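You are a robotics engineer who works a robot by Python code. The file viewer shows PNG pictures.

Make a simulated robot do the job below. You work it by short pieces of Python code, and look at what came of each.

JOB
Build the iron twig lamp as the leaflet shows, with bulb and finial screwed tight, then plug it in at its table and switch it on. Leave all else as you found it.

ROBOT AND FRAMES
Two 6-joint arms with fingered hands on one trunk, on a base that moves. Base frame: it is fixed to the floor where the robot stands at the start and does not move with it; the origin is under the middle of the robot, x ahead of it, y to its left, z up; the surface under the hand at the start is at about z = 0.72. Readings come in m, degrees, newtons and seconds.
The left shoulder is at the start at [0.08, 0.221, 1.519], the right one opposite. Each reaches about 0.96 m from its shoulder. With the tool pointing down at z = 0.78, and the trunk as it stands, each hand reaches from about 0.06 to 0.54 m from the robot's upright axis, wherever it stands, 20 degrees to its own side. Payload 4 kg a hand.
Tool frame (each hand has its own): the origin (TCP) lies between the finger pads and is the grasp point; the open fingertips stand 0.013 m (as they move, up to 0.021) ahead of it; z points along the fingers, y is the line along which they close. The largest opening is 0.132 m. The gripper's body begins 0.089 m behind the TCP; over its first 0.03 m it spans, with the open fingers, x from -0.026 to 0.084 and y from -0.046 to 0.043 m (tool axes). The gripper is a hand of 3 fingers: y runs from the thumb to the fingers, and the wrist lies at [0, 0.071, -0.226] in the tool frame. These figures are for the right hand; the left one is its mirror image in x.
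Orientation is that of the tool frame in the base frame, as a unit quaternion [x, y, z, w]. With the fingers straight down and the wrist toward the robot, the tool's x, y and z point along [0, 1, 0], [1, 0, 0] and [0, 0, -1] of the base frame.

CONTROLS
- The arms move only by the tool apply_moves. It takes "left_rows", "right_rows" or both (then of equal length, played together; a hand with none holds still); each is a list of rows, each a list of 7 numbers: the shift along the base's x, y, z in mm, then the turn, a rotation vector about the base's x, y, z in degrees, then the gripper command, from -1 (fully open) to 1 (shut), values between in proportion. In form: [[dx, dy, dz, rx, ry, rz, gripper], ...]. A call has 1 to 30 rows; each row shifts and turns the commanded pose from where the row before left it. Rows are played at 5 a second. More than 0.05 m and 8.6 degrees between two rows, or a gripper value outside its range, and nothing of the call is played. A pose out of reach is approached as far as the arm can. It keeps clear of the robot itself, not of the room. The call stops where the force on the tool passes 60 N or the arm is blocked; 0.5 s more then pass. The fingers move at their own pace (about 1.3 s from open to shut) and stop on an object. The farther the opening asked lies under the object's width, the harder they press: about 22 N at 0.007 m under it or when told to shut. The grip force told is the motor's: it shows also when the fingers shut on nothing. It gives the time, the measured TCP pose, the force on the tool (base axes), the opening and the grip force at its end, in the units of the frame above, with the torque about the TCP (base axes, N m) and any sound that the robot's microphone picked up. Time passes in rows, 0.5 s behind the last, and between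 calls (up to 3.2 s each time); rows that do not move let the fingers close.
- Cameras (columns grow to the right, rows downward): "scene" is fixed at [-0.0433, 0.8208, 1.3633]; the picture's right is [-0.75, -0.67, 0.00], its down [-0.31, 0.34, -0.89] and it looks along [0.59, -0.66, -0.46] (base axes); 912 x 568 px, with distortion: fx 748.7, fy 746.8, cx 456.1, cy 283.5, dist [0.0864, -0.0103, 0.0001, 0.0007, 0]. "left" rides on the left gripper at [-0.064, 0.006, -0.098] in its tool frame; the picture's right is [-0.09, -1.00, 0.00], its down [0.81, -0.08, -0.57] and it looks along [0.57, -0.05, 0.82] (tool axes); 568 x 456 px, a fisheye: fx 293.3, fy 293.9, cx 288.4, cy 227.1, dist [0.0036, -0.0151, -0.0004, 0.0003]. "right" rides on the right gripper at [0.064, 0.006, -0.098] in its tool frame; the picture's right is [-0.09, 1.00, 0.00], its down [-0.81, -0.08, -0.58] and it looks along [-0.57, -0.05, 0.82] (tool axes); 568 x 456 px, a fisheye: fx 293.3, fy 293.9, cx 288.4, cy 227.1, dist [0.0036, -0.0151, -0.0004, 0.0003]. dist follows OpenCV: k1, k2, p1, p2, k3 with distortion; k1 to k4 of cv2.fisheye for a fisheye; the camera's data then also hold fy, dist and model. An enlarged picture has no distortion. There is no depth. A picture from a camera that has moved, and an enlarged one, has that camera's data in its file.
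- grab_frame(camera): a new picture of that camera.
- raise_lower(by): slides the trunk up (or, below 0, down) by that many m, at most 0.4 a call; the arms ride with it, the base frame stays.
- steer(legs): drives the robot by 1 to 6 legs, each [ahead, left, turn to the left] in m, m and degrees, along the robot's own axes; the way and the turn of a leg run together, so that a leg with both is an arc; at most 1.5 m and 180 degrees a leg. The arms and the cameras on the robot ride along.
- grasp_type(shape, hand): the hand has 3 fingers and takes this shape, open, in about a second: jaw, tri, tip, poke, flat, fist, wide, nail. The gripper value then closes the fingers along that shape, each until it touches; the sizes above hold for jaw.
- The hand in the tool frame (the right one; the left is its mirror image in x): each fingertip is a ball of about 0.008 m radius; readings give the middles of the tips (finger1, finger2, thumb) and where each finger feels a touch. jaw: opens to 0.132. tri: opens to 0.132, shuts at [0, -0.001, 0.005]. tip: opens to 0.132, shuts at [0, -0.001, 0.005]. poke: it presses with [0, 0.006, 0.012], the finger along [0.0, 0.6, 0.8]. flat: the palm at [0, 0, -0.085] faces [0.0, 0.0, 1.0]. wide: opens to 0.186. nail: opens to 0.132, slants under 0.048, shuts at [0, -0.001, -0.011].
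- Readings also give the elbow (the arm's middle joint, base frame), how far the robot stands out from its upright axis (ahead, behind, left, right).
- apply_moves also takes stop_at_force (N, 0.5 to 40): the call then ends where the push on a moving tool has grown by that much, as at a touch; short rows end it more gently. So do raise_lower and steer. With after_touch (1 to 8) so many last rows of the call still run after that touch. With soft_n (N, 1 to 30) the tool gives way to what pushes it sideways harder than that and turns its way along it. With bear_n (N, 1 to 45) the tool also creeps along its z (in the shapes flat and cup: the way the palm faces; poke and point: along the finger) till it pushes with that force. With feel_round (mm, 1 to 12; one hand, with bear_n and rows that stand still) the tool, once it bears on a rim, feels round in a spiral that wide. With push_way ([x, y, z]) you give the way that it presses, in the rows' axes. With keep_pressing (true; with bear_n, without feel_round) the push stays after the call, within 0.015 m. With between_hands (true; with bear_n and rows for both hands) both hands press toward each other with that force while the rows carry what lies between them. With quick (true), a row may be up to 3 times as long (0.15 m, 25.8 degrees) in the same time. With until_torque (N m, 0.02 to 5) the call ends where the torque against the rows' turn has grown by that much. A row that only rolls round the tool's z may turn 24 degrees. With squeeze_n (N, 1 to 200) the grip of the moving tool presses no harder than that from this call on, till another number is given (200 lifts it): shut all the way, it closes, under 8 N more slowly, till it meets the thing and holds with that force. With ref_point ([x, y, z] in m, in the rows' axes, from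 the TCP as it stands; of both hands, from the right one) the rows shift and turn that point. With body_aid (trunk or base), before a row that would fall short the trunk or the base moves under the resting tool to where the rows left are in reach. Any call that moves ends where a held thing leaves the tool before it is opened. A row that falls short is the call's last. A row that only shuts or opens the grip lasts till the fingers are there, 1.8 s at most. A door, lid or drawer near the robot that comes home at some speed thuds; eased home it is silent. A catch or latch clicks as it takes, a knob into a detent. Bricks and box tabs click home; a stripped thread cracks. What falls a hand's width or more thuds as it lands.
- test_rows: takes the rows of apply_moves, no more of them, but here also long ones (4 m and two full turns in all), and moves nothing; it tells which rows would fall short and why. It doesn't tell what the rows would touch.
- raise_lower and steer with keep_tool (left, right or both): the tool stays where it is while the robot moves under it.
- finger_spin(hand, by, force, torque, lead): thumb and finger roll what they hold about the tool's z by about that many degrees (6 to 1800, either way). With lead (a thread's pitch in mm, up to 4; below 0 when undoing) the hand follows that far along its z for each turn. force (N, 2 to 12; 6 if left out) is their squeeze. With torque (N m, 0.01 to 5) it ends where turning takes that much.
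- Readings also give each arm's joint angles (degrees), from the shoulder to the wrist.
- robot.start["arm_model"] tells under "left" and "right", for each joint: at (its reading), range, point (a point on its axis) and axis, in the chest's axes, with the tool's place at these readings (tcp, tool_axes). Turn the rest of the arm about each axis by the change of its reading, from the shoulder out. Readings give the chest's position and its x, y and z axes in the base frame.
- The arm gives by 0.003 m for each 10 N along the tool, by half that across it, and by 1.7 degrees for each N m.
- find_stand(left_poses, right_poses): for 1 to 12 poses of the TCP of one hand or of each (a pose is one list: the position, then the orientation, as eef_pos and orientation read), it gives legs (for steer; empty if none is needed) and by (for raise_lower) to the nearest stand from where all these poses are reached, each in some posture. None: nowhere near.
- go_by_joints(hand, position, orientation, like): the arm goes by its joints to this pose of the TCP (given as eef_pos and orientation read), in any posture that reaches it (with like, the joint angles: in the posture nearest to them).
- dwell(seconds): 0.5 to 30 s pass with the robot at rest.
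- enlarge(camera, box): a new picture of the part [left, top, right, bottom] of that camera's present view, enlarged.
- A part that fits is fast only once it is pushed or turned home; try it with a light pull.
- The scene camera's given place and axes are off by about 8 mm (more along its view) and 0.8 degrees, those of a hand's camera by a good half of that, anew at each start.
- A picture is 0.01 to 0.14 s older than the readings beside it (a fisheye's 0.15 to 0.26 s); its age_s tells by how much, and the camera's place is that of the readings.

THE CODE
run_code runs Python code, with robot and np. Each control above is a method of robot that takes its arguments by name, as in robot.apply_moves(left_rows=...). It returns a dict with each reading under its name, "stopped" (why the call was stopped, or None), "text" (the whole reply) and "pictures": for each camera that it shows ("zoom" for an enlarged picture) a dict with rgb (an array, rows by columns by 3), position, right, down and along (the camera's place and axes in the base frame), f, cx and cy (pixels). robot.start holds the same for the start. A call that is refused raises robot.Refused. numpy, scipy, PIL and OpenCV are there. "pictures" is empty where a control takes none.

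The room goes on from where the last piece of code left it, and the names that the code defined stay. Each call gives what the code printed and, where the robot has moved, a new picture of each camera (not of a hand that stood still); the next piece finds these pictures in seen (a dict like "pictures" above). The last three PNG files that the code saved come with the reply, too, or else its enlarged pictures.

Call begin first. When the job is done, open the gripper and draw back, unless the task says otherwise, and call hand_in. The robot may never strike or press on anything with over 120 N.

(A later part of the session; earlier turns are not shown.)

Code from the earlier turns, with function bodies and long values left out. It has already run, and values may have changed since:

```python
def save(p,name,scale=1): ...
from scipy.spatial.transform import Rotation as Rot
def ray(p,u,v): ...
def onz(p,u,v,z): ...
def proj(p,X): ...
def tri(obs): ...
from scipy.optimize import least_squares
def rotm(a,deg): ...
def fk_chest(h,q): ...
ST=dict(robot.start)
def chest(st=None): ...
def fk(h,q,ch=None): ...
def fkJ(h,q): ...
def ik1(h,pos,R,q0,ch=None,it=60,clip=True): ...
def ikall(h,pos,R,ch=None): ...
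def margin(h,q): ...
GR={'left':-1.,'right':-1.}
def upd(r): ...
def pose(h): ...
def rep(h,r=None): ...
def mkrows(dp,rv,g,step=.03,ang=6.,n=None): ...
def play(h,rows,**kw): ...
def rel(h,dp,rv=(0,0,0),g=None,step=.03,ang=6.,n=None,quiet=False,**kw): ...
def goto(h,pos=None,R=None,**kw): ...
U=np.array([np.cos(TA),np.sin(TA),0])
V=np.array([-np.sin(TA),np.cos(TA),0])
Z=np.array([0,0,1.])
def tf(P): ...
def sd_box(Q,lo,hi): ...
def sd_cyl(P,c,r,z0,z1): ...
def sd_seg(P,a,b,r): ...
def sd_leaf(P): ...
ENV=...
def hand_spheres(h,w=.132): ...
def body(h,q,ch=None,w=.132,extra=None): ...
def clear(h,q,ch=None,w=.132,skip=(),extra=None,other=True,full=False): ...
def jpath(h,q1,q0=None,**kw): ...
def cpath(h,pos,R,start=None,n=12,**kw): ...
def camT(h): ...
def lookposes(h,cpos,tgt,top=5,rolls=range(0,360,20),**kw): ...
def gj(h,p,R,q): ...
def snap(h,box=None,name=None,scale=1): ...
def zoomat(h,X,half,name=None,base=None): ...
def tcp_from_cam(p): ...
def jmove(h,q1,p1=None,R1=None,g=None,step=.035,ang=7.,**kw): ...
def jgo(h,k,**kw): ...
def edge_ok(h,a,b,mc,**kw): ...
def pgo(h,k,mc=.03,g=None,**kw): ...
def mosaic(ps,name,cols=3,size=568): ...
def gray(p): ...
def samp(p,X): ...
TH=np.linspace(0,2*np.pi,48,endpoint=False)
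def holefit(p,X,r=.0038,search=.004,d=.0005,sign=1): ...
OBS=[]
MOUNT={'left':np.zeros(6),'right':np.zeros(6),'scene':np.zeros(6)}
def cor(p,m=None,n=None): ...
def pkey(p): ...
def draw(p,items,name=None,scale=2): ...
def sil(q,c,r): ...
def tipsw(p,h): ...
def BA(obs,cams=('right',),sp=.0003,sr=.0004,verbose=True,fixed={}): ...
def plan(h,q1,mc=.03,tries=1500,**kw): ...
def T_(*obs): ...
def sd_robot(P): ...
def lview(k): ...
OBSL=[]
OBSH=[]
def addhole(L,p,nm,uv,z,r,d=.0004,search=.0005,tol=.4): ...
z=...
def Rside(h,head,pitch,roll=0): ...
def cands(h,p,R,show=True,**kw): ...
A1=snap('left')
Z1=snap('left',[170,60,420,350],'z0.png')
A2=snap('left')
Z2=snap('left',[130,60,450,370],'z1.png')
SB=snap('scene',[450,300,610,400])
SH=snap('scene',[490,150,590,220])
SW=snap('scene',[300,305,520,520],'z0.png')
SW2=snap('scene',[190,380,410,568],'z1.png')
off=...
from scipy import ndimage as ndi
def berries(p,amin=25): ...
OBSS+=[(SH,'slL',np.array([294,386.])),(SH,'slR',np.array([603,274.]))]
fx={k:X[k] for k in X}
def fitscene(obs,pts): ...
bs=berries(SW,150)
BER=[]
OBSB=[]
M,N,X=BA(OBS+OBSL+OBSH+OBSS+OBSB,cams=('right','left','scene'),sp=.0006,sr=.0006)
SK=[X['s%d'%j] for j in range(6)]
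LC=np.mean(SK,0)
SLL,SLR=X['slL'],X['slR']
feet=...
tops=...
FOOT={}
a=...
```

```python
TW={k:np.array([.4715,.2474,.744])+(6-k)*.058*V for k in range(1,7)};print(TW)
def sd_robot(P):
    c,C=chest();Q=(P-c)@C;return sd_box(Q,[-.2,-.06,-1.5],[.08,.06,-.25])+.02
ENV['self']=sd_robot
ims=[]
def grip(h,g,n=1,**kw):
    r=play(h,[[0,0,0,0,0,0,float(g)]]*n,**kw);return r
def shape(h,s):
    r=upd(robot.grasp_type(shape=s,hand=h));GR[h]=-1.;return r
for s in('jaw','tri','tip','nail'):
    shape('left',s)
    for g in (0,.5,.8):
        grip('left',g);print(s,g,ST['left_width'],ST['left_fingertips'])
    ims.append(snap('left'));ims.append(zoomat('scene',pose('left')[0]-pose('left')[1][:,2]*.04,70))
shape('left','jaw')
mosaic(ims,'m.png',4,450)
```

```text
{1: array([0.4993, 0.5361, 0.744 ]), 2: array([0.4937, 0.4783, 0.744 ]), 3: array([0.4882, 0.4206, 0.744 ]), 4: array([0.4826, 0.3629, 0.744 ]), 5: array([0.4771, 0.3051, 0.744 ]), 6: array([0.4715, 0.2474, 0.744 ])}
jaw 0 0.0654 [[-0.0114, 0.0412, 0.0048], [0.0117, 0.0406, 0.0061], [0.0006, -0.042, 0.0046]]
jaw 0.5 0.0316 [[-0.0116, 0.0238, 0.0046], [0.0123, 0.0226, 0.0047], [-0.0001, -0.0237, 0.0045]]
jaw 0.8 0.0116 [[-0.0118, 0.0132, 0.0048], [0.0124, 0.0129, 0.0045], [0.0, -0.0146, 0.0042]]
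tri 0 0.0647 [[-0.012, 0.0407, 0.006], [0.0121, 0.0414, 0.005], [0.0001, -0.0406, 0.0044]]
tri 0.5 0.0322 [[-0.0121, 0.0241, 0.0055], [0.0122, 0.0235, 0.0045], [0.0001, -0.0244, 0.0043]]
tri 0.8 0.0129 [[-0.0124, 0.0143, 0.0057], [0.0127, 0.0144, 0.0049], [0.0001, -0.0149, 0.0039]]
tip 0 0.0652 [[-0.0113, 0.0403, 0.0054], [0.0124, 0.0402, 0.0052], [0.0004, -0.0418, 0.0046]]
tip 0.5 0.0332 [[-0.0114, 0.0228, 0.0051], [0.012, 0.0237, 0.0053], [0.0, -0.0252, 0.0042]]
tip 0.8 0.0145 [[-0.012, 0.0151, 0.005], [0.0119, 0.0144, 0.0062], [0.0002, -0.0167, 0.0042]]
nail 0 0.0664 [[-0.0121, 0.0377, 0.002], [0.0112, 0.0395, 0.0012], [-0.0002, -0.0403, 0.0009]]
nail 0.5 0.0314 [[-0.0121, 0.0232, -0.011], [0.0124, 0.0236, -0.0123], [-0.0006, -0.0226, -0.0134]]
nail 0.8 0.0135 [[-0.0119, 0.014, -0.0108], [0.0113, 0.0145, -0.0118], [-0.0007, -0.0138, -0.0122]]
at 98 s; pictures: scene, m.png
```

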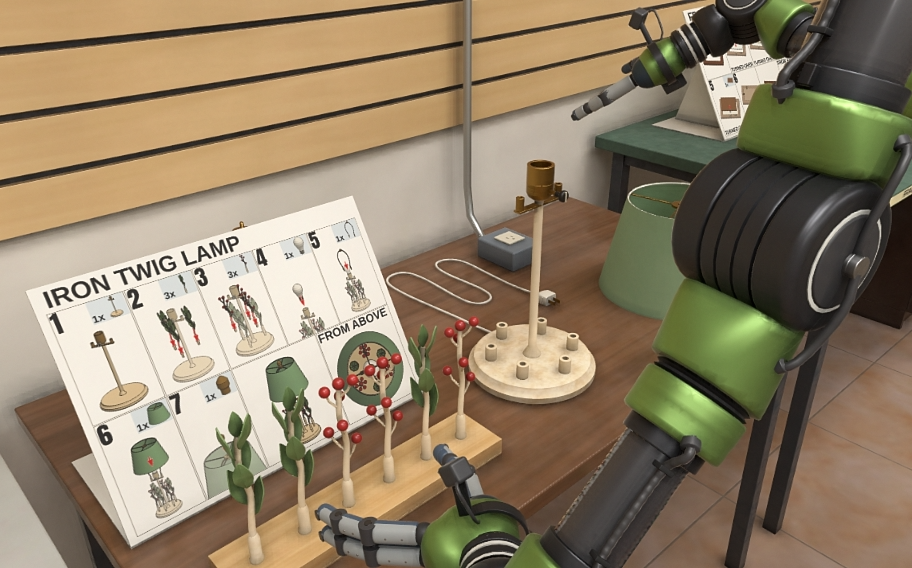

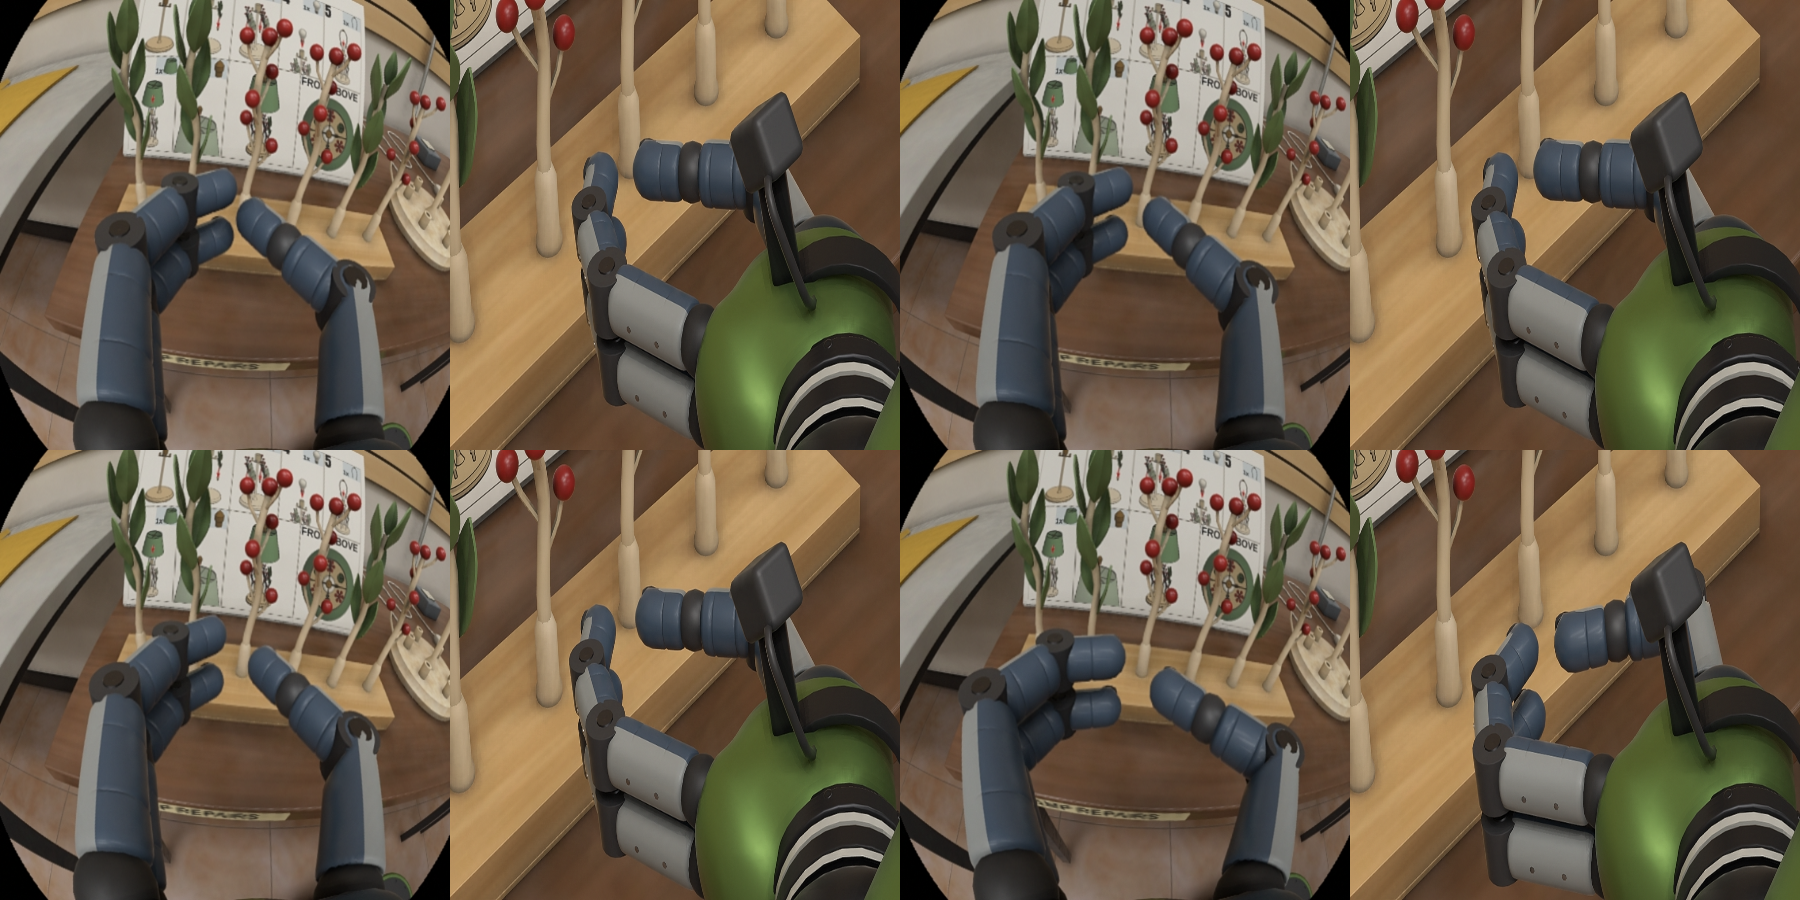

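```python
def hand_spheres(h,w=.132):
    s=1 if h=='right' else -1;a=w/2+.008;L=[];t=min(w/.132,1.4)
    pip=np.array([.050+.012*t,-.046-.006*t]);tip=np.array([a,.005]);dip=pip+(tip-pip)*.55+np.array([.003,.002])*(1-t);base=np.array([.033,-.098])
    for x,sg in((.012,1),(-.012,1),(0,-1)):
        for (y,z),r in((tip,.0085),((tip+dip)/2,.009),(dip,.011),((dip+pip)/2,.011),(pip,.013),(pip*.66+base*.34,.012),(pip*.33+base*.67,.012),(base,.014)):L.append([x,sg*y,z,r])
    L+=[[0,.018,-.112,.029],[0,-.018,-.112,.029],[0,0,-.135,.04],[s*.066,.006,-.105,.02],[s*.048,.006,-.125,.02],[0,.026,-.172,.04],[0,.048,-.2,.048],[0,.071,-.226,.062]]
    return np.array(L)
TWP={k:TW[k].copy() for k in TW}   # foot of each twig, None while held
def sd_twigs(P):
    d=[np.full(len(P),9.)]
    for k,c in TWP.items():
        if c is not None:d+=[sd_cyl(P,c,.008,c[2],c[2]+.06),sd_cyl(P,c,.027,c[2]+.062,c[2]+.19)]
    return np.min(d,0)
ENV['twigs']=sd_twigs
ENV['stand']=lambda P:sd_box(tf(P),[.41,.25,.72],[.482,.62,.744])
def sd_lamp(P):
    c=LC;ax=(SLL-SLR)/np.linalg.norm(SLL-SLR);fw=np.cross(Z,ax)
    return np.min([sd_cyl(P,c,.007,.72,1.),sd_cyl(P,c,.021,.995,1.045),sd_seg(P,np.r_[c[:2],.997]+ax*.038,np.r_[c[:2],.997]-ax*.038,.013),sd_seg(P,np.r_[c[:2],1.01],np.r_[c[:2],1.01]+fw*.04,.011),sd_cyl(P,c,.093,.72,.747)]+[sd_cyl(P,s,.0085,.72,.768) for s in SK],0)
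ENV['lamp']=sd_lamp
ENV['shade']=lambda P:np.minimum(sd_cyl(P,[.485,-.345],.118,.72,.80),sd_cyl(P,[.485,-.345],.103,.72,.89))
def chz(dz=0,dx=0,dy=0):
    c,C=chest();return (c+[dx,dy,dz],C)
def best(h,p,R,**kw):
    o=[k for k in cands(h,p,R,False,**kw) if k['q'][5]<0]
    return o[0] if o else None
def table(h,p,heads,pitch=10,dzs=(0,-.15),**kw):
    for dz in dzs:
        for hd in heads:
            k=best(h,p,Rside(h,hd,pitch),ch=chz(dz),other=False,**kw)
            print('  ',h,dz,hd,None if k is None else (k['q'].round().tolist(),k['m'],clear(h,k['q'],ch=chz(dz),other=False,full=True,**kw)))
for k in(1,5):
    print('twig',k);table('left',TW[k]+[0,0,.023],(-5,10),w=.04)
print('s1');table('left',SK[1]+[0,0,.023],(-35,-50),w=.04)
print('s5');table('left',SK[5]+[0,0,.023],(25,40),w=.04)
print('s4');table('left',SK[4]+[0,0,.023],(25,40),w=.04)
print('s3');table('left',SK[3]+[0,0,.023],(-5,),w=.04)
```

```text
twig 1
   left 0 -5 None
   left 0 10 None
   left -0.15 -5 None
   left -0.15 10 ([61.0, 13.0, 0.0, 47.0, 83.0, -87.0, -24.0], 28, {'table': 0.026, 'twigs': -0.005, 'stand': 0.002})
twig 5
   left 0 -5 None
   left 0 10 None
   left -0.15 -5 ([43.0, -11.0, 0.0, 74.0, 84.0, -85.0, -20.0], 30, {'table': 0.026, 'twigs': 0.004, 'self': 0.073, 'stand': 0.002})
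   left -0.15 10 ([34.0, -18.0, 0.0, 80.0, 95.0, -64.0, -21.0], 48, {'table': 0.026, 'twigs': -0.005, 'self': 0.052, 'stand': 0.002})
s1
   left 0 -35 None
   left 0 -50 None
   left -0.15 -35 ([8.0, 0.0, 0.0, 67.0, 85.0, -81.0, -15.0], 34, {'table': 0.048, 'leaflet': 0.061, 'twigs': -0.026, 'lamp': 0.01, 'stand': 0.028})
   left -0.15 -50 ([12.0, 10.0, 0.0, 55.0, 78.0, -98.0, -20.0], 17, {'table': 0.048, 'leaflet': 0.045, 'twigs': -0.078, 'lamp': 0.014, 'stand': 0.024})
s5
   left 0 25 None
   left 0 40 None
   left -0.15 25 ([-49.0, 4.0, 0.0, 63.0, -110.0, -36.0, -145.0], 27, {'table': 0.048, 'lamp': 0.009, 'self': 0.05})
   left -0.15 40 ([-53.0, 14.0, 0.0, 49.0, -101.0, -53.0, -146.0], 26, {'table': 0.048, 'lamp': 0.006, 'self': 0.028})
s4
   left 0 25 None
   left 0 40 None
   left -0.15 25 ([-57.0, -3.0, 0.0, 71.0, -103.0, -43.0, -149.0], 23, {'table': 0.05, 'lamp': 0.014, 'self': 0.049})
   left -0.15 40 ([-60.0, 7.0, 0.0, 60.0, -95.0, -59.0, -151.0], 21, {'table': 0.05, 'lamp': 0.014, 'self': 0.026})
s3
   left 0 -5 ([-29.0, 2.0, 0.0, 27.0, 160.0, -54.0, -74.0], 4, {'table': 0.05, 'lamp': 0.014, 'self': 0.076})
   left -0.15 -5 ([-29.0, -22.0, 0.0, 87.0, 136.0, -23.0, -44.0], 28, {'table': 0.05, 'lamp': 0.014})
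at 98 s; pictures: none, as the robot has not moved
```

```python
for h in('left','right'):
    q=np.array(ST[h+'_joint angles'])
    for dz in(-.05,-.1,-.15,-.2):
        q,ok=ik1(h,*pose(h),q,chz(dz));print(h,dz,ok,q.round(),clear(h,q,ch=chz(dz),other=False,full=True))
for dz in(-.2,):
  for nm,p,hd in(('t1',TW[1],-5),('t1',TW[1],5),('t2',TW[2],-5),('t5',TW[5],-5),('t6',TW[6],-5),('s3',SK[3],-5),('s5',SK[5],30),('s4',SK[4],30),('s2',SK[2],-35)):
    print(nm,hd);cands('left',p+[0,0,.023],Rside('left',hd,10),ch=chz(dz),other=False,w=.04)
```

```text
left -0.05 True [  74.    3.    0.   57.   67. -111.  -31.] {'twigs': 0.068}
left -0.1 True [  74.   -2.    0.   72.   71. -114.  -20.] {'twigs': 0.068}
left -0.15 False [  74.   -6.    0.   85.   75. -115.  -10.] {'twigs': 0.065}
left -0.2 False [  74.   -7.    0.   95.   80. -115.   -1.] {'twigs': 0.062}
right -0.05 True [ 11.  -3.   0. 119.  40. -76.  56.] {}
right -0.1 True [ 11.  -0.   0. 125.  39. -83.  62.] {}
right -0.15 True [ 11.   4.   0. 129.  38. -90.  67.] {}
right -0.2 True [ 11.  10.   0. 133.  39. -97.  73.] {}
t1 -5
   [  63.   19.    0.   48.   75. -103.  -20.] (0.002, 'stand') 12 25
   [  63.   19.    0.   48. -105.  103.  160.] (0.002, 'stand') 12 208
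t1 5
   [ 62.  11.   0.  60.  80. -94. -14.] (-0.002, 'twigs') 21 31
   [  62.   11.    0.   60. -100.   94.  166.] (-0.002, 'twigs') 6 211
t2 -5
   [  60.    8.    0.   63.   77. -102.  -15.] (0.002, 'stand') 13 30
   [  60.    8.    0.   63. -103.  102.  165.] (0.002, 'stand') 7 210
t5 -5
   [ 43. -15.   0.  87.  83. -86. -11.] (0.002, 'stand') 29 54
   [ 43. -15.   0.  87. -97.  86. 169.] (0.002, 'stand') 3 214
t6 -5
   [ 33. -21.   0.  91.  86. -76. -12.] (0.002, 'stand') 39 58
   [ 33. -21.   0.  91. -94.  76. 168.] (0.002, 'stand') 4 213
s3 -5
   [-29. -26.   0.  99. 118. -18. -25.] (0.014, 'lamp') 40 105
   [-29. -26.   0.  99. -61.  18. 155.] (0.014, 'lamp') 17 199
s5 30
   [-51.   3.   0.  73.  86.  40.  19.] (0.008, 'lamp') 56 145
   [ -51.    3.    0.   73.  -94.  -40. -162.] (0.008, 'lamp') 10 156
s4 30
   [ -59.   -4.    0.   81.  -91.  -48. -163.] (0.014, 'lamp') 9 153
   [-59.  -4.   0.  81.  89.  48.  17.] (0.014, 'lamp') 48 153
s2 -35
   [ 12. -13.   0.  89.  83. -85.  -6.] (0.014, 'lamp') 30 64
at 98 s; pictures: none, as the robot has not moved
```

```python
def cgo(h,pos,R=None,mc=.004,force=False,**kw):
    R=pose(h)[1] if R is None else R
    ck={k:kw.pop(k) for k in('w','skip','extra') if k in kw};ck.setdefault('w',ST[h+'_width'])
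    c=cpath(h,pos,R,**ck);print('  check',c)
    if not force and (not c['ok'] or c['clear'][0]<mc):raise Exception('unsafe')
    r=goto(h,pos,R,**kw)
    for l in r['text'].split('\n'):
        if any(s in l for s in('reach','sound','heard','touch')):print(l)
    return r
W2G=lambda w:1-2*w/.132
grip('left',W2G(.04))
cgo('left',[.385,.313,.85],Rside('left',-5.5,10))
r=upd(robot.raise_lower(by=-.18,keep_tool='both'));print(r['text'])
```

```text
check {'ok': True, 'clear': (0.053, 'twigs'), 'margin': np.float64(10.5), 'jump': 3, 'q': array([ 63. ,  -9.6,   0. ,  58.2,  71.5, -98.7, -37.6])}
left p [0.3833 0.3126 0.8498] z [ 0.98  -0.095 -0.173] y [ 0.096  0.995 -0.003] F [0.9, 0.8, 0.6] T [-0.04, -0.02, -0.01] w 0.039 g 0.0 q [64.2, -10.1, 0.0, 58.6, 70.9, -99.7, -37.9] stop None
clock: 104.9
left_eef_pos: [0.3834, 0.3127, 0.8501]
left_orientation: [0.036, 0.765, -0.032, 0.642]
left_contact_force: [0.2, 0.1, 0.3]
left_torque: [0.01, -0.01, -0.01]
left_width: 0.039
left_grasp_force: 0.1
left_shape: jaw
left_fingertips: [[-0.0123, 0.028, 0.0049], [0.0117, 0.0269, 0.0051], [-0.0006, -0.0294, 0.0047]]
left_joint angles: [64.2, -25.5, 0.0, 105.4, 78.6, -108.3, -6.7]
left_elbow: [0.0236, 0.1063, 0.9858]
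right_eef_pos: [0.6013, -0.2564, 1.072]
right_orientation: [0.873, 0.048, 0.471, 0.117]
right_contact_force: [0.2, -0.2, -0.1]
right_torque: [0.0, 0.03, 0.0]
right_width: 0.132
right_grasp_force: 0.0
right_shape: jaw
right_fingertips: [[0.0117, 0.0742, 0.0048], [-0.0118, 0.0743, 0.0048], [0.0004, -0.0748, 0.0039]]
right_joint angles: [11.8, 7.5, 0.0, 132.2, 38.9, -94.7, 70.9]
right_elbow: [0.1641, -0.2404, 0.9707]
trunk travel left (down, up): [-0.592, 0.248]
robot x, y, heading: [-0.0016, -0.005, 0.1]
stands out: [0.622, 0.29, 0.461, 0.347]
chest position: [0.0014, -0.001, 1.342]
chest axes: [[1.0, 0.0, -0.0013], [0.0, 1.0, 0.0002], [0.0013, -0.0002, 1.0]]
at 105 s; pictures: scene, left
```

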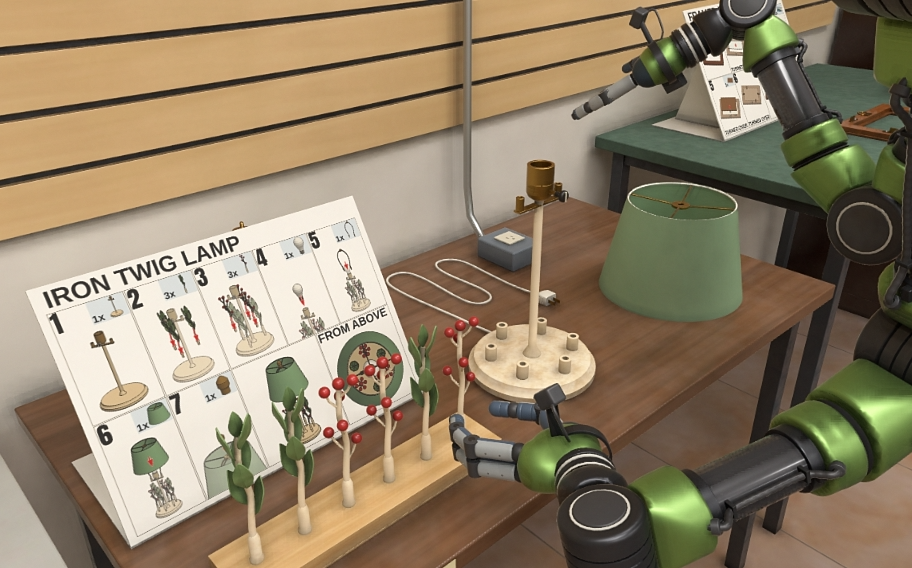

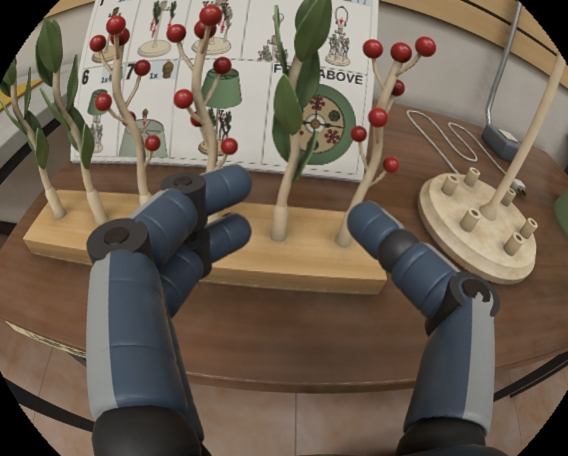

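```python
def cpose(h):
    a=snap(h);t,R=tcp_from_cam(a);p,R2=pose(h)
    return .7*t+.3*p,Rot.from_matrix(R).as_matrix(),a
def fine(h,pos,R=None,**kw):
    p,Rc,_=cpose(h)
    rv=np.zeros(3) if R is None else Rot.from_matrix(R@Rc.T).as_rotvec(degrees=True)
    return rel(h,np.array(pos)-p,rv,**kw)
def cylpts(c,r,h,ax=Z):
    a=np.cross(ax,[1,0.1,0]);a/=np.linalg.norm(a);b=np.cross(ax,a);C=np.cos(TH[::2])[:,None]*a+np.sin(TH[::2])[:,None]*b
    return np.vstack([c+r*C,c+r*C+h*np.array(ax)])
Rg=Rside('left',-5.5,8)
pg=TW[5]+[0,0,.0225]-.004*Rg[:,2]
cgo('left',pg-.035*U+[0,0,.006],Rg)
a=snap('left');z=zoomat('left',TW[5]+[0,0,.02],70,None,cor(a))
draw(z,[(cor(z),cylpts(TW[5],.0063,.036),(0,255,0))],'z0.png',1.5)
s=zoomat('scene',TW[5]+[0,0,.02],40,None,cor(snap('scene')))
draw(s,[(cor(s),cylpts(TW[5],.0063,.036),(0,255,0))],'z1.png',1)
```

```text
check {'ok': True, 'clear': (-0.01, 'self'), 'margin': np.float64(8.7), 'jump': 2, 'q': array([ 51.1, -16.2,   0. ,  83.4,  81.6, -93.9, -18.2])}
Traceback (most recent call last):
  File "code29", line 14, in <module>
    cgo('left',pg-.035*U+[0,0,.006],Rg)
    ~~~^^^^^^^^^^^^^^^^^^^^^^^^^^^^^^^^
  File "code28", line 6, in cgo
    if not force and (not c['ok'] or c['clear'][0]<mc):raise Exception('unsafe')
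                                                       ^^^^^^^^^^^^^^^^^^^^^^^^^
Exception: unsafe
at 105 s; pictures: none, as the robot has not moved
```

```python
def clear(h,q,ch=None,w=.132,skip=(),extra=None,other=True,full=False):
    P,r=body(h,q,ch,w,extra);o={}
    for k,f in ENV.items():
        if k in skip:continue
        o[k]=float((f(P)-r).min()) if k!='self' else float((f(P[:-18])-r[:-18]).min())
    if other:
        h2='left' if h=='right' else 'right'
        P2,r2=body(h2,ST[h2+'_joint angles'],ch,ST[h2+'_width'])
        o['arm']=float((np.linalg.norm(P[:,None]-P2[None],axis=2)-r[:,None]-r2[None]).min())
    if full:return {k:round(v,3) for k,v in o.items() if v<.08}
    k=min(o,key=o.get);return round(o[k],3),k
def test(h,pos,R=None):
    p,Rc=pose(h);rv=np.zeros(3) if R is None else Rot.from_matrix(R@Rc.T).as_rotvec(degrees=True)
    r=robot.test_rows(**{h+'_rows':mkrows(np.array(pos)-p,rv,GR[h])[:30]});print(r['text'])
test('left',pg-.035*U+[0,0,.006],Rg)
cgo('left',pg-.035*U+[0,0,.006],Rg)
a=snap('left');z=zoomat('left',TW[5]+[0,0,.02],70,None,cor(a))
draw(z,[(cor(z),cylpts(TW[5],.0063,.036),(0,255,0))],'z0.png',1.5)
SC=snap('scene')
s=zoomat('scene',TW[5]+[0,0,.02],40,None,cor(SC))
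draw(s,[(cor(s),cylpts(TW[5],.0063,.036),(0,255,0))],'z1.png',1);
```

```text
every row is in reach
left fingertips at the last pose, as now bent (base frame): [[0.448, 0.335, 0.783], [0.444, 0.334, 0.759], [0.44, 0.279, 0.771]]
  check {'ok': True, 'clear': (0.008, 'stand'), 'margin': np.float64(8.7), 'jump': 2, 'q': array([ 51.1, -16.2,   0. ,  83.4,  81.6, -93.9, -18.2])}
left p [0.4398 0.3091 0.7729] z [ 0.985 -0.095 -0.143] y [0.096 0.995 0.002] F [0.6, 0.0, 1.2] T [0.02, 0.02, 0.01] w 0.0392 g 0.0 q [51.5, -17.0, 0.0, 84.5, 81.5, -94.3, -17.9] stop None
at 106 s; pictures: scene, left, z0.png, z1.png
```

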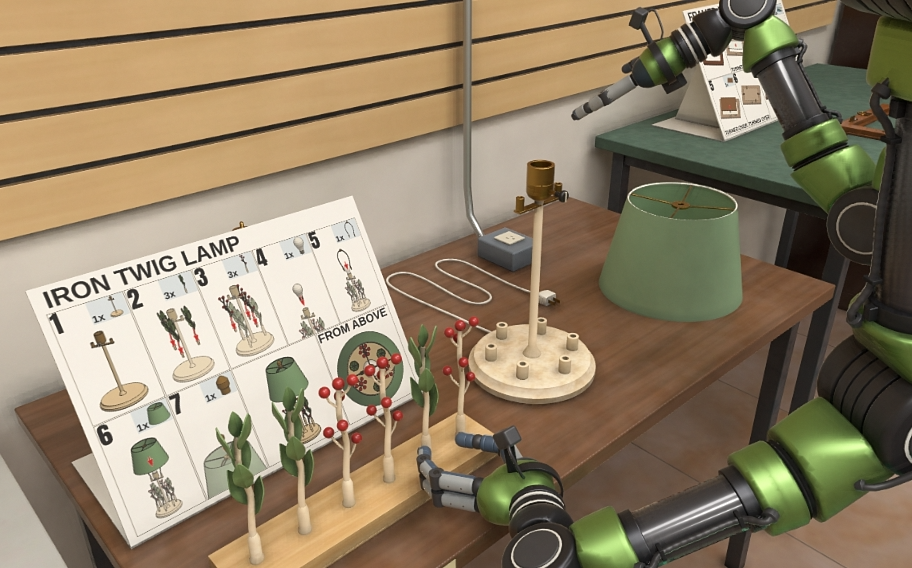

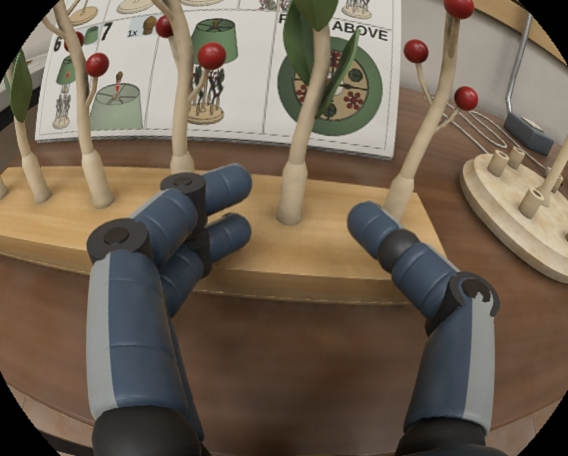

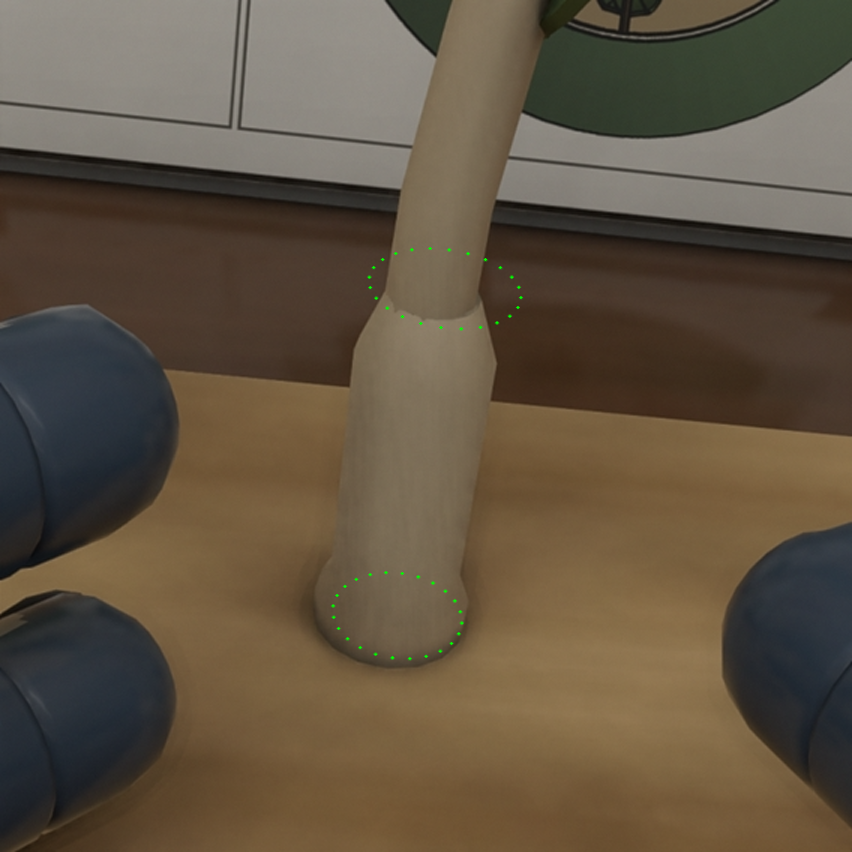

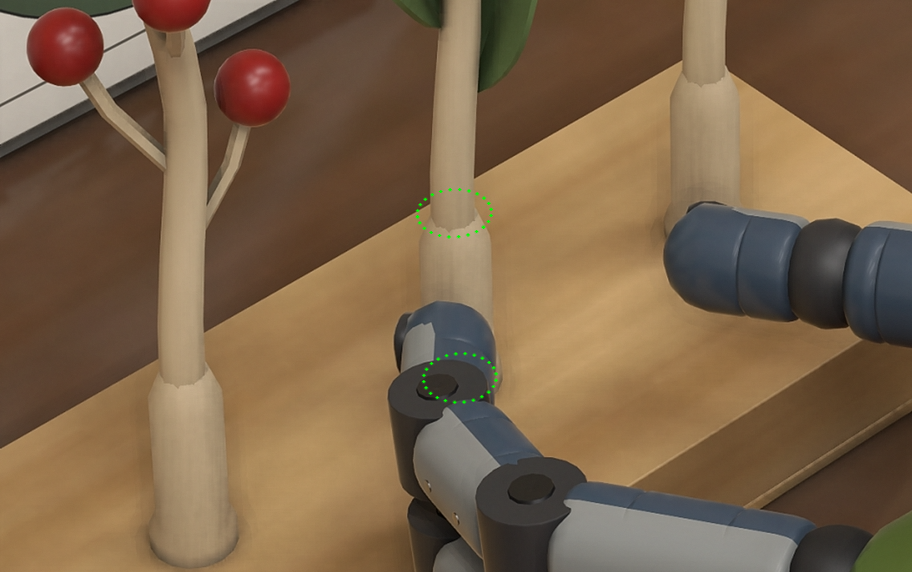

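```python
TW={k:TW[k]+.0007*V for k in TW}
pg=TW[5]+[0,0,.0225]-.004*Rg[:,2]
fine('left',pg+[0,0,.003],Rg,stop_at_force=5)
r=rel('left',[0,0,-.008],step=.001,stop_at_force=2.5);print(r['text'])
print(cpose('left')[0])
```

```text
left p [0.473  0.3063 0.7693] z [ 0.987 -0.097 -0.131] y [0.098 0.995 0.001] F [0.4, -1.2, 0.0] T [-0.01, 0.0, -0.01] w 0.0392 g 0.0 q [45.3, -13.6, 0.0, 80.9, 84.3, -88.7, -17.9] stop None
left p [0.4722 0.305  0.762 ] z [ 0.987 -0.095 -0.132] y [0.096 0.995 0.002] F [0.4, -0.5, 2.5] T [0.04, -0.03, 0.03] w 0.0395 g 0.1 q [45.3, -13.1, 0.0, 79.1, 84.2, -88.5, -19.1] stop stopped in row 8 (left hand): the force on the tool changed by as much as was asked; the commanded pose now lies on the row's line, as far along as the tool got
clock: 110.3
left_eef_pos: [0.4722, 0.305, 0.762]
left_orientation: [0.037, 0.751, -0.031, 0.658]
left_contact_force: [0.4, -0.5, 2.5]
left_torque: [0.04, -0.03, 0.03]
left_width: 0.0395
left_grasp_force: 0.1
left_shape: jaw
left_fingertips: [[-0.0123, 0.028, 0.0049], [0.012, 0.0275, 0.0051], [-0.0006, -0.0294, 0.0047]]
left_touch: [-, [0.0185, 0.028, 0.0065], -]
left_joint angles: [45.3, -13.1, 0.0, 79.1, 84.2, -88.5, -19.1]
left_elbow: [0.047, 0.1867, 0.9659]
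right_eef_pos: [0.6015, -0.2569, 1.0712]
right_orientation: [0.873, 0.049, 0.471, 0.116]
right_contact_force: [0.0, 0.8, 0.0]
right_torque: [0.02, -0.01, -0.02]
right_width: 0.132
right_grasp_force: 0.0
right_shape: jaw
right_fingertips: [[0.0117, 0.0742, 0.0048], [-0.0118, 0.0743, 0.0048], [0.0004, -0.0748, 0.0039]]
right_joint angles: [11.8, 7.4, 0.0, 132.2, 38.9, -94.6, 70.9]
right_elbow: [0.1657, -0.2379, 0.9729]
left joints allow a turn about the tool's z of: [90.0, -110.0]
trunk travel left (down, up): [-0.594, 0.246]
robot x, y, heading: [-0.0016, -0.005, 0.1]
stands out: [0.622, 0.29, 0.46, 0.346]
chest position: [0.0015, -0.0008, 1.342]
chest axes: [[1.0, 0.0, -0.0014], [0.0, 1.0, 0.0001], [0.0014, -0.0001, 1.0]]
stopped in row 8 (left hand): the force on the tool changed by as much as was asked; the commanded pose now lies on the row's line, as far along as the tool got
[0.4725 0.3054 0.7634]
at 110 s; pictures: scene, left
```

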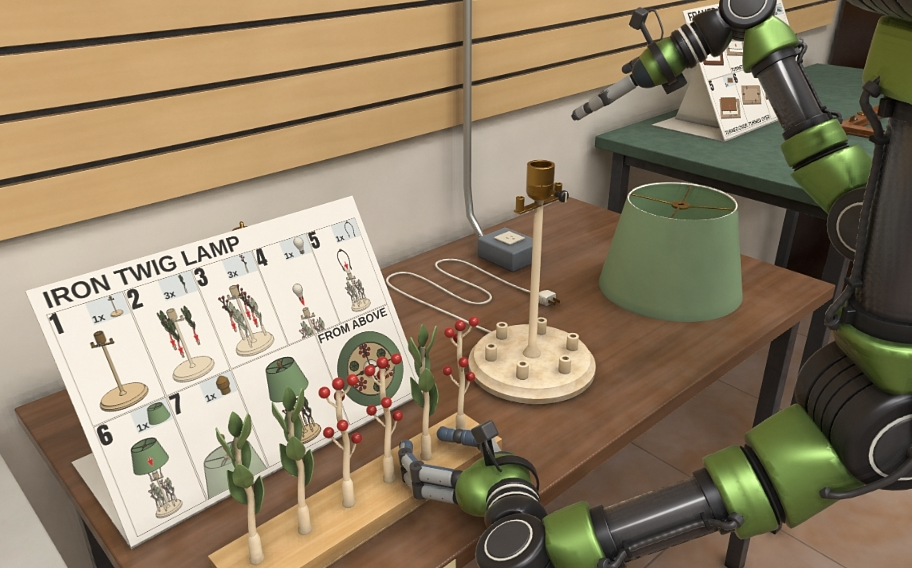

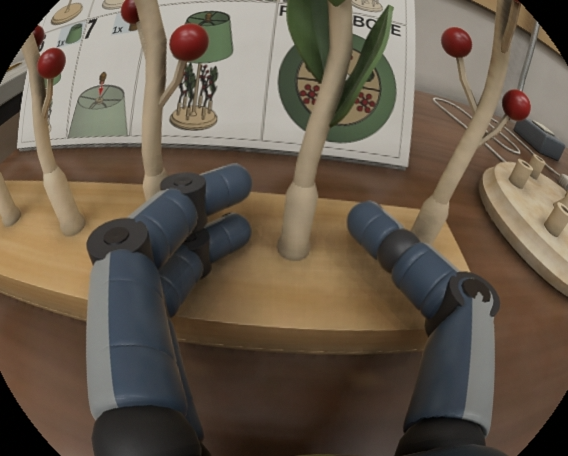

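```python
def rep(h,r=None):
    r=r or ST
    print(h,'p',np.array(r[h+'_eef_pos']),'z',pose(h)[1][:,2].round(3),'F',r[h+'_contact_force'],'T',r[h+'_torque'],'w',r[h+'_width'],'g',r[h+'_grasp_force'],'q',np.round(r[h+'_joint angles']).astype(int).tolist(),'stop:',(r.get('stopped') or '')[:110])
    for l in r['text'].split('\n'):
        if l.startswith(h+'_touch') or not(l.startswith(('clock','left_','right_','trunk travel','robot x','stands out','chest','stopped in')) or 'joints allow' in l):print('    >',l)
rel('left',[0,0,.0015])
grip('left',W2G(.02));r=grip('left',1,squeeze_n=14);r=grip('left',1,3);rep('left');print(ST['left_fingertips'])
```

```text
left p [0.4723 0.3043 0.7633] z [ 0.987 -0.097 -0.131] F [0.3, -0.5, 0.4] T [0.01, 0.0, 0.02] w 0.0398 g 0.0 q [45, -13, 0, 79, 84, -89, -19] stop: 
    > left_touch: [-, [0.0189, 0.0279, 0.006], -]
left p [0.4724 0.3048 0.7638] z [ 0.987 -0.097 -0.131] F [-0.3, -0.6, 1.1] T [0.03, -0.03, 0.02] w 0.0087 g 13.6 q [45, -13, 0, 79, 84, -89, -19] stop: 
    > left_touch: [[-0.0112, 0.0071, 0.0034], [0.0125, 0.0073, 0.0047], [0.0002, -0.0054, 0.0023]]
[[-0.0121, 0.0125, 0.0057], [0.0115, 0.0126, 0.0045], [-0.0009, -0.0109, 0.003]]
at 115 s; pictures: scene, left
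```

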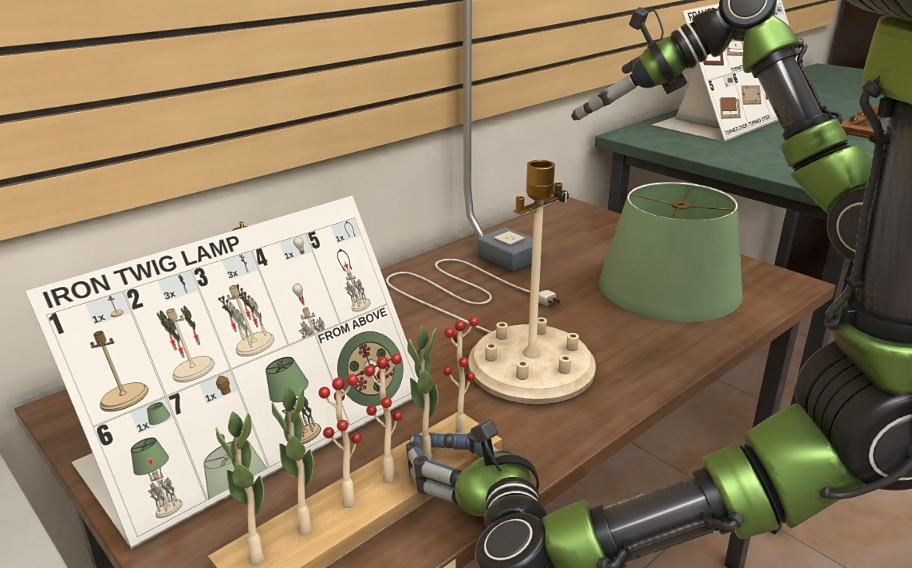

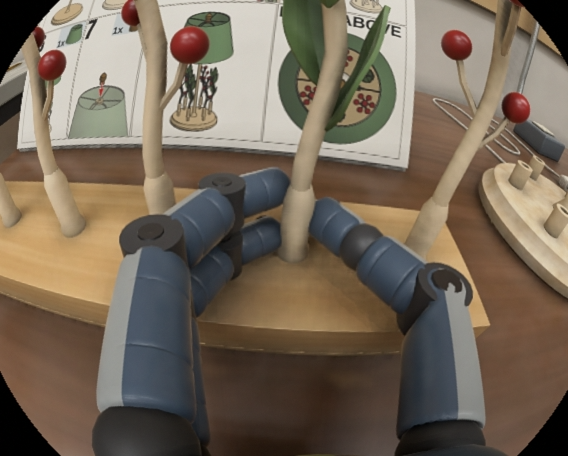

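```python
G0=cpose('left');Zb=snap('left',[200,0,420,300])
r=rel('left',[0,0,.012],step=.002,stop_at_force=8)
r=rel('left',[0,0,.028],step=.004,stop_at_force=8)
Za=snap('left',[200,0,420,300]);z=snap('left',[230,190,350,310]);s=zoomat('scene',pose('left')[0],45,None,cor(SC))
mosaic([Zb,Za,z],'m.png',3);save(s,'z1.png')
```

```text
left p [0.4721 0.3071 0.7757] z [ 0.987 -0.097 -0.131] F [-0.1, -0.1, -0.4] T [-0.03, 0.03, 0.02] w 0.0087 g 14.0 q [45, -14, 0, 82, 84, -89, -17] stop: 
    > left_touch: [[-0.0112, 0.0074, 0.003], [0.01, 0.0072, 0.0034], [0.0002, -0.0043, 0.0034]]
left p [0.4718 0.3079 0.8049] z [ 0.987 -0.097 -0.131] F [0.8, -0.3, -0.7] T [0.01, -0.02, -0.01] w 0.0089 g 14.4 q [46, -16, 0, 89, 84, -90, -12] stop: 
    > left_touch: [[-0.0109, 0.0068, 0.0033], [0.0118, 0.0069, 0.0038], [0.0001, -0.0044, 0.003]]
at 118 s; pictures: scene, left, m.png, z1.png
```

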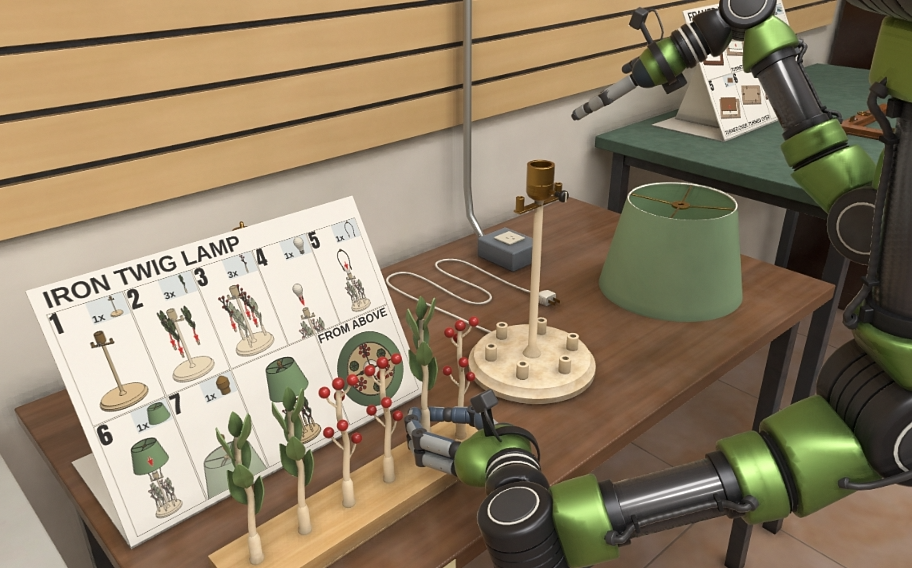

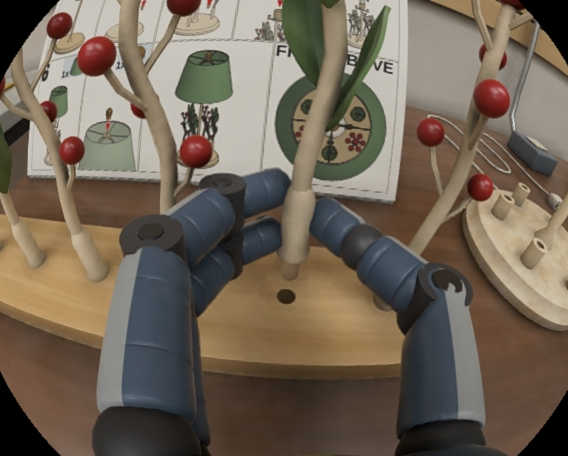

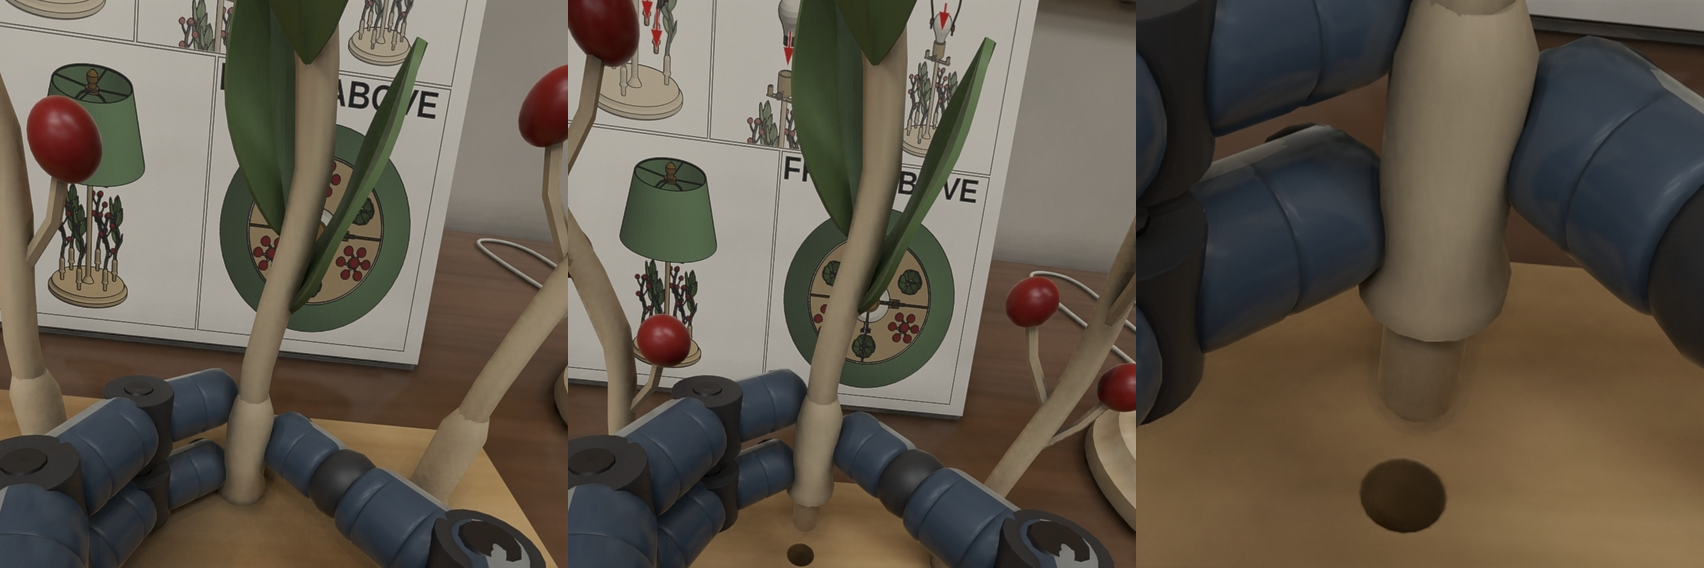

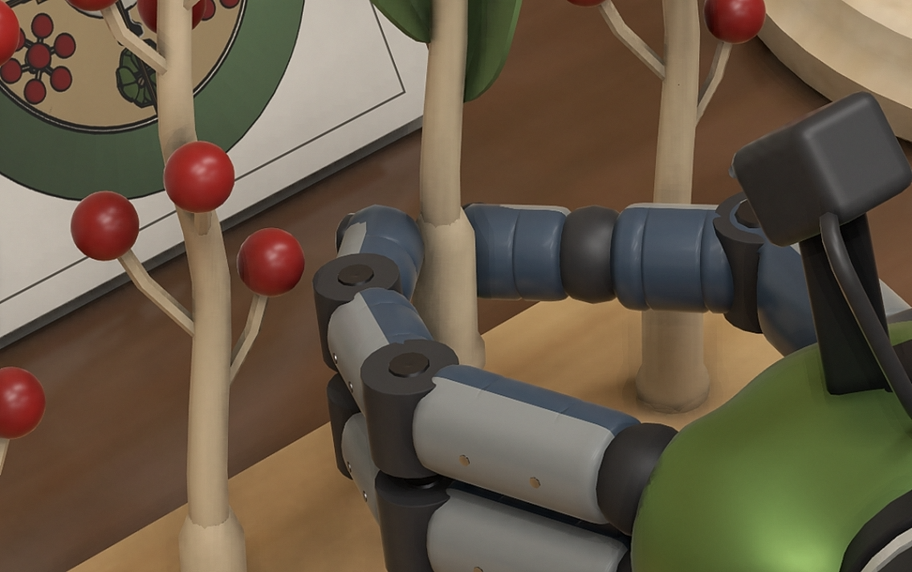

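```python
TWP[5]=None
def totool(p,P):
    t,R=tcp_from_cam(p);return (np.array(P)-t)@R
q=cor(z);u,s_,r_,c=holefit(q,onz(q,267,496,.743),r=.0045,search=.001);print(u,s_,r_,c,TW[5])
t1,R1=tcp_from_cam(z);t0,R0=tcp_from_cam(G0[2]);print(t0,t1,G0[0])
foot_t=totool(z,c+[0,0,t1[2]-t0[2]]);ax_t=R0.T@Z;print(foot_t,ax_t)
F=t1+R1@foot_t;A=R1@ax_t
draw(z,[(q,cylpts(F,.0072,.0,A),(0,255,0)),(q,cylpts(F,.004,-.014,A),(255,0,0)),(q,cylpts(F+A*.03,.006,0,A),(0,255,255))],'z0.png',1.6);
print(T_((z,309,-2),(s,444,215)),F+A*.0355)
```

```text
[266.5133 495.9842] 1.191494854939344 5.196915567630896 [0.4785 0.3058 0.743 ] [0.4771 0.3058 0.744 ]
[0.4723 0.3047 0.7656] [0.4722 0.3067 0.8051] [0.4723 0.3048 0.765 ]
[ 0.0215 -0.0004  0.0094] [-0.9908  0.0014 -0.1348]
(array([0.4716, 0.3105, 0.8223]), [0.7, 0.7]) [0.4785 0.3057 0.818 ]
at 118 s; pictures: z0.png
```

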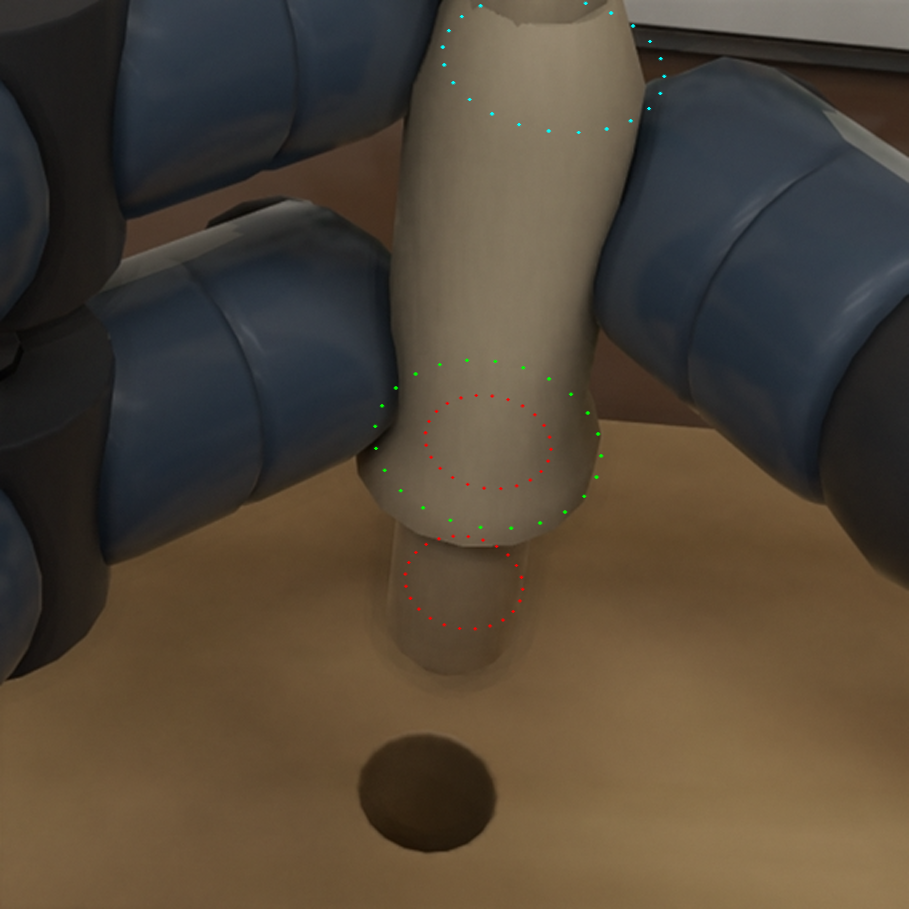

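```python
def twig_extra(foot,ax):
    return np.array([np.r_[foot+ax*t,r] for t,r in((-.014,.005),(.045,.008),(.08,.024),(.11,.026),(.14,.027),(.165,.026))])
foot_t=np.array([.0215,.0005,.007]);EX=twig_extra(foot_t,ax_t)
def twigR(head,ax_t,pitch=8):
    R=Rside('left',head,pitch);a=R@ax_t;v=np.cross(a,Z)
    return Rot.from_rotvec(v/np.linalg.norm(v)*np.arcsin(np.linalg.norm(v))).as_matrix()@R if np.linalg.norm(v)>1e-6 else R
cgo('left',pose('left')[0]-.075*U+[0,0,.015],extra=EX,mc=.002)
R3=twigR(-20,ax_t);p3=SK[3]+[0,0,.03]-R3@foot_t
cgo('left',p3+[-.05,.02,0],R3,extra=EX)
cgo('left',p3,R3,extra=EX,mc=0)
o=lookposes('right',[.46,-.17,.93],SK[3]+[0,0,.02],top=6,rolls=range(0,360,30))
```

```text
check {'ok': True, 'clear': (-0.003, 'twigs'), 'margin': np.float64(10.8), 'jump': 2, 'q': array([  60.8,  -21.8,    0. ,   95.8,   79.5, -104.2,  -13.2])}
Traceback (most recent call last):
  File "code35", line 8, in <module>
    cgo('left',pose('left')[0]-.075*U+[0,0,.015],extra=EX,mc=.002)
    ~~~^^^^^^^^^^^^^^^^^^^^^^^^^^^^^^^^^^^^^^^^^^^^^^^^^^^^^^^^^^^
  File "code28", line 6, in cgo
    if not force and (not c['ok'] or c['clear'][0]<mc):raise Exception('unsafe')
                                                       ^^^^^^^^^^^^^^^^^^^^^^^^^
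Exception: unsafe
at 118 s; pictures: none, as the robot has not moved
```

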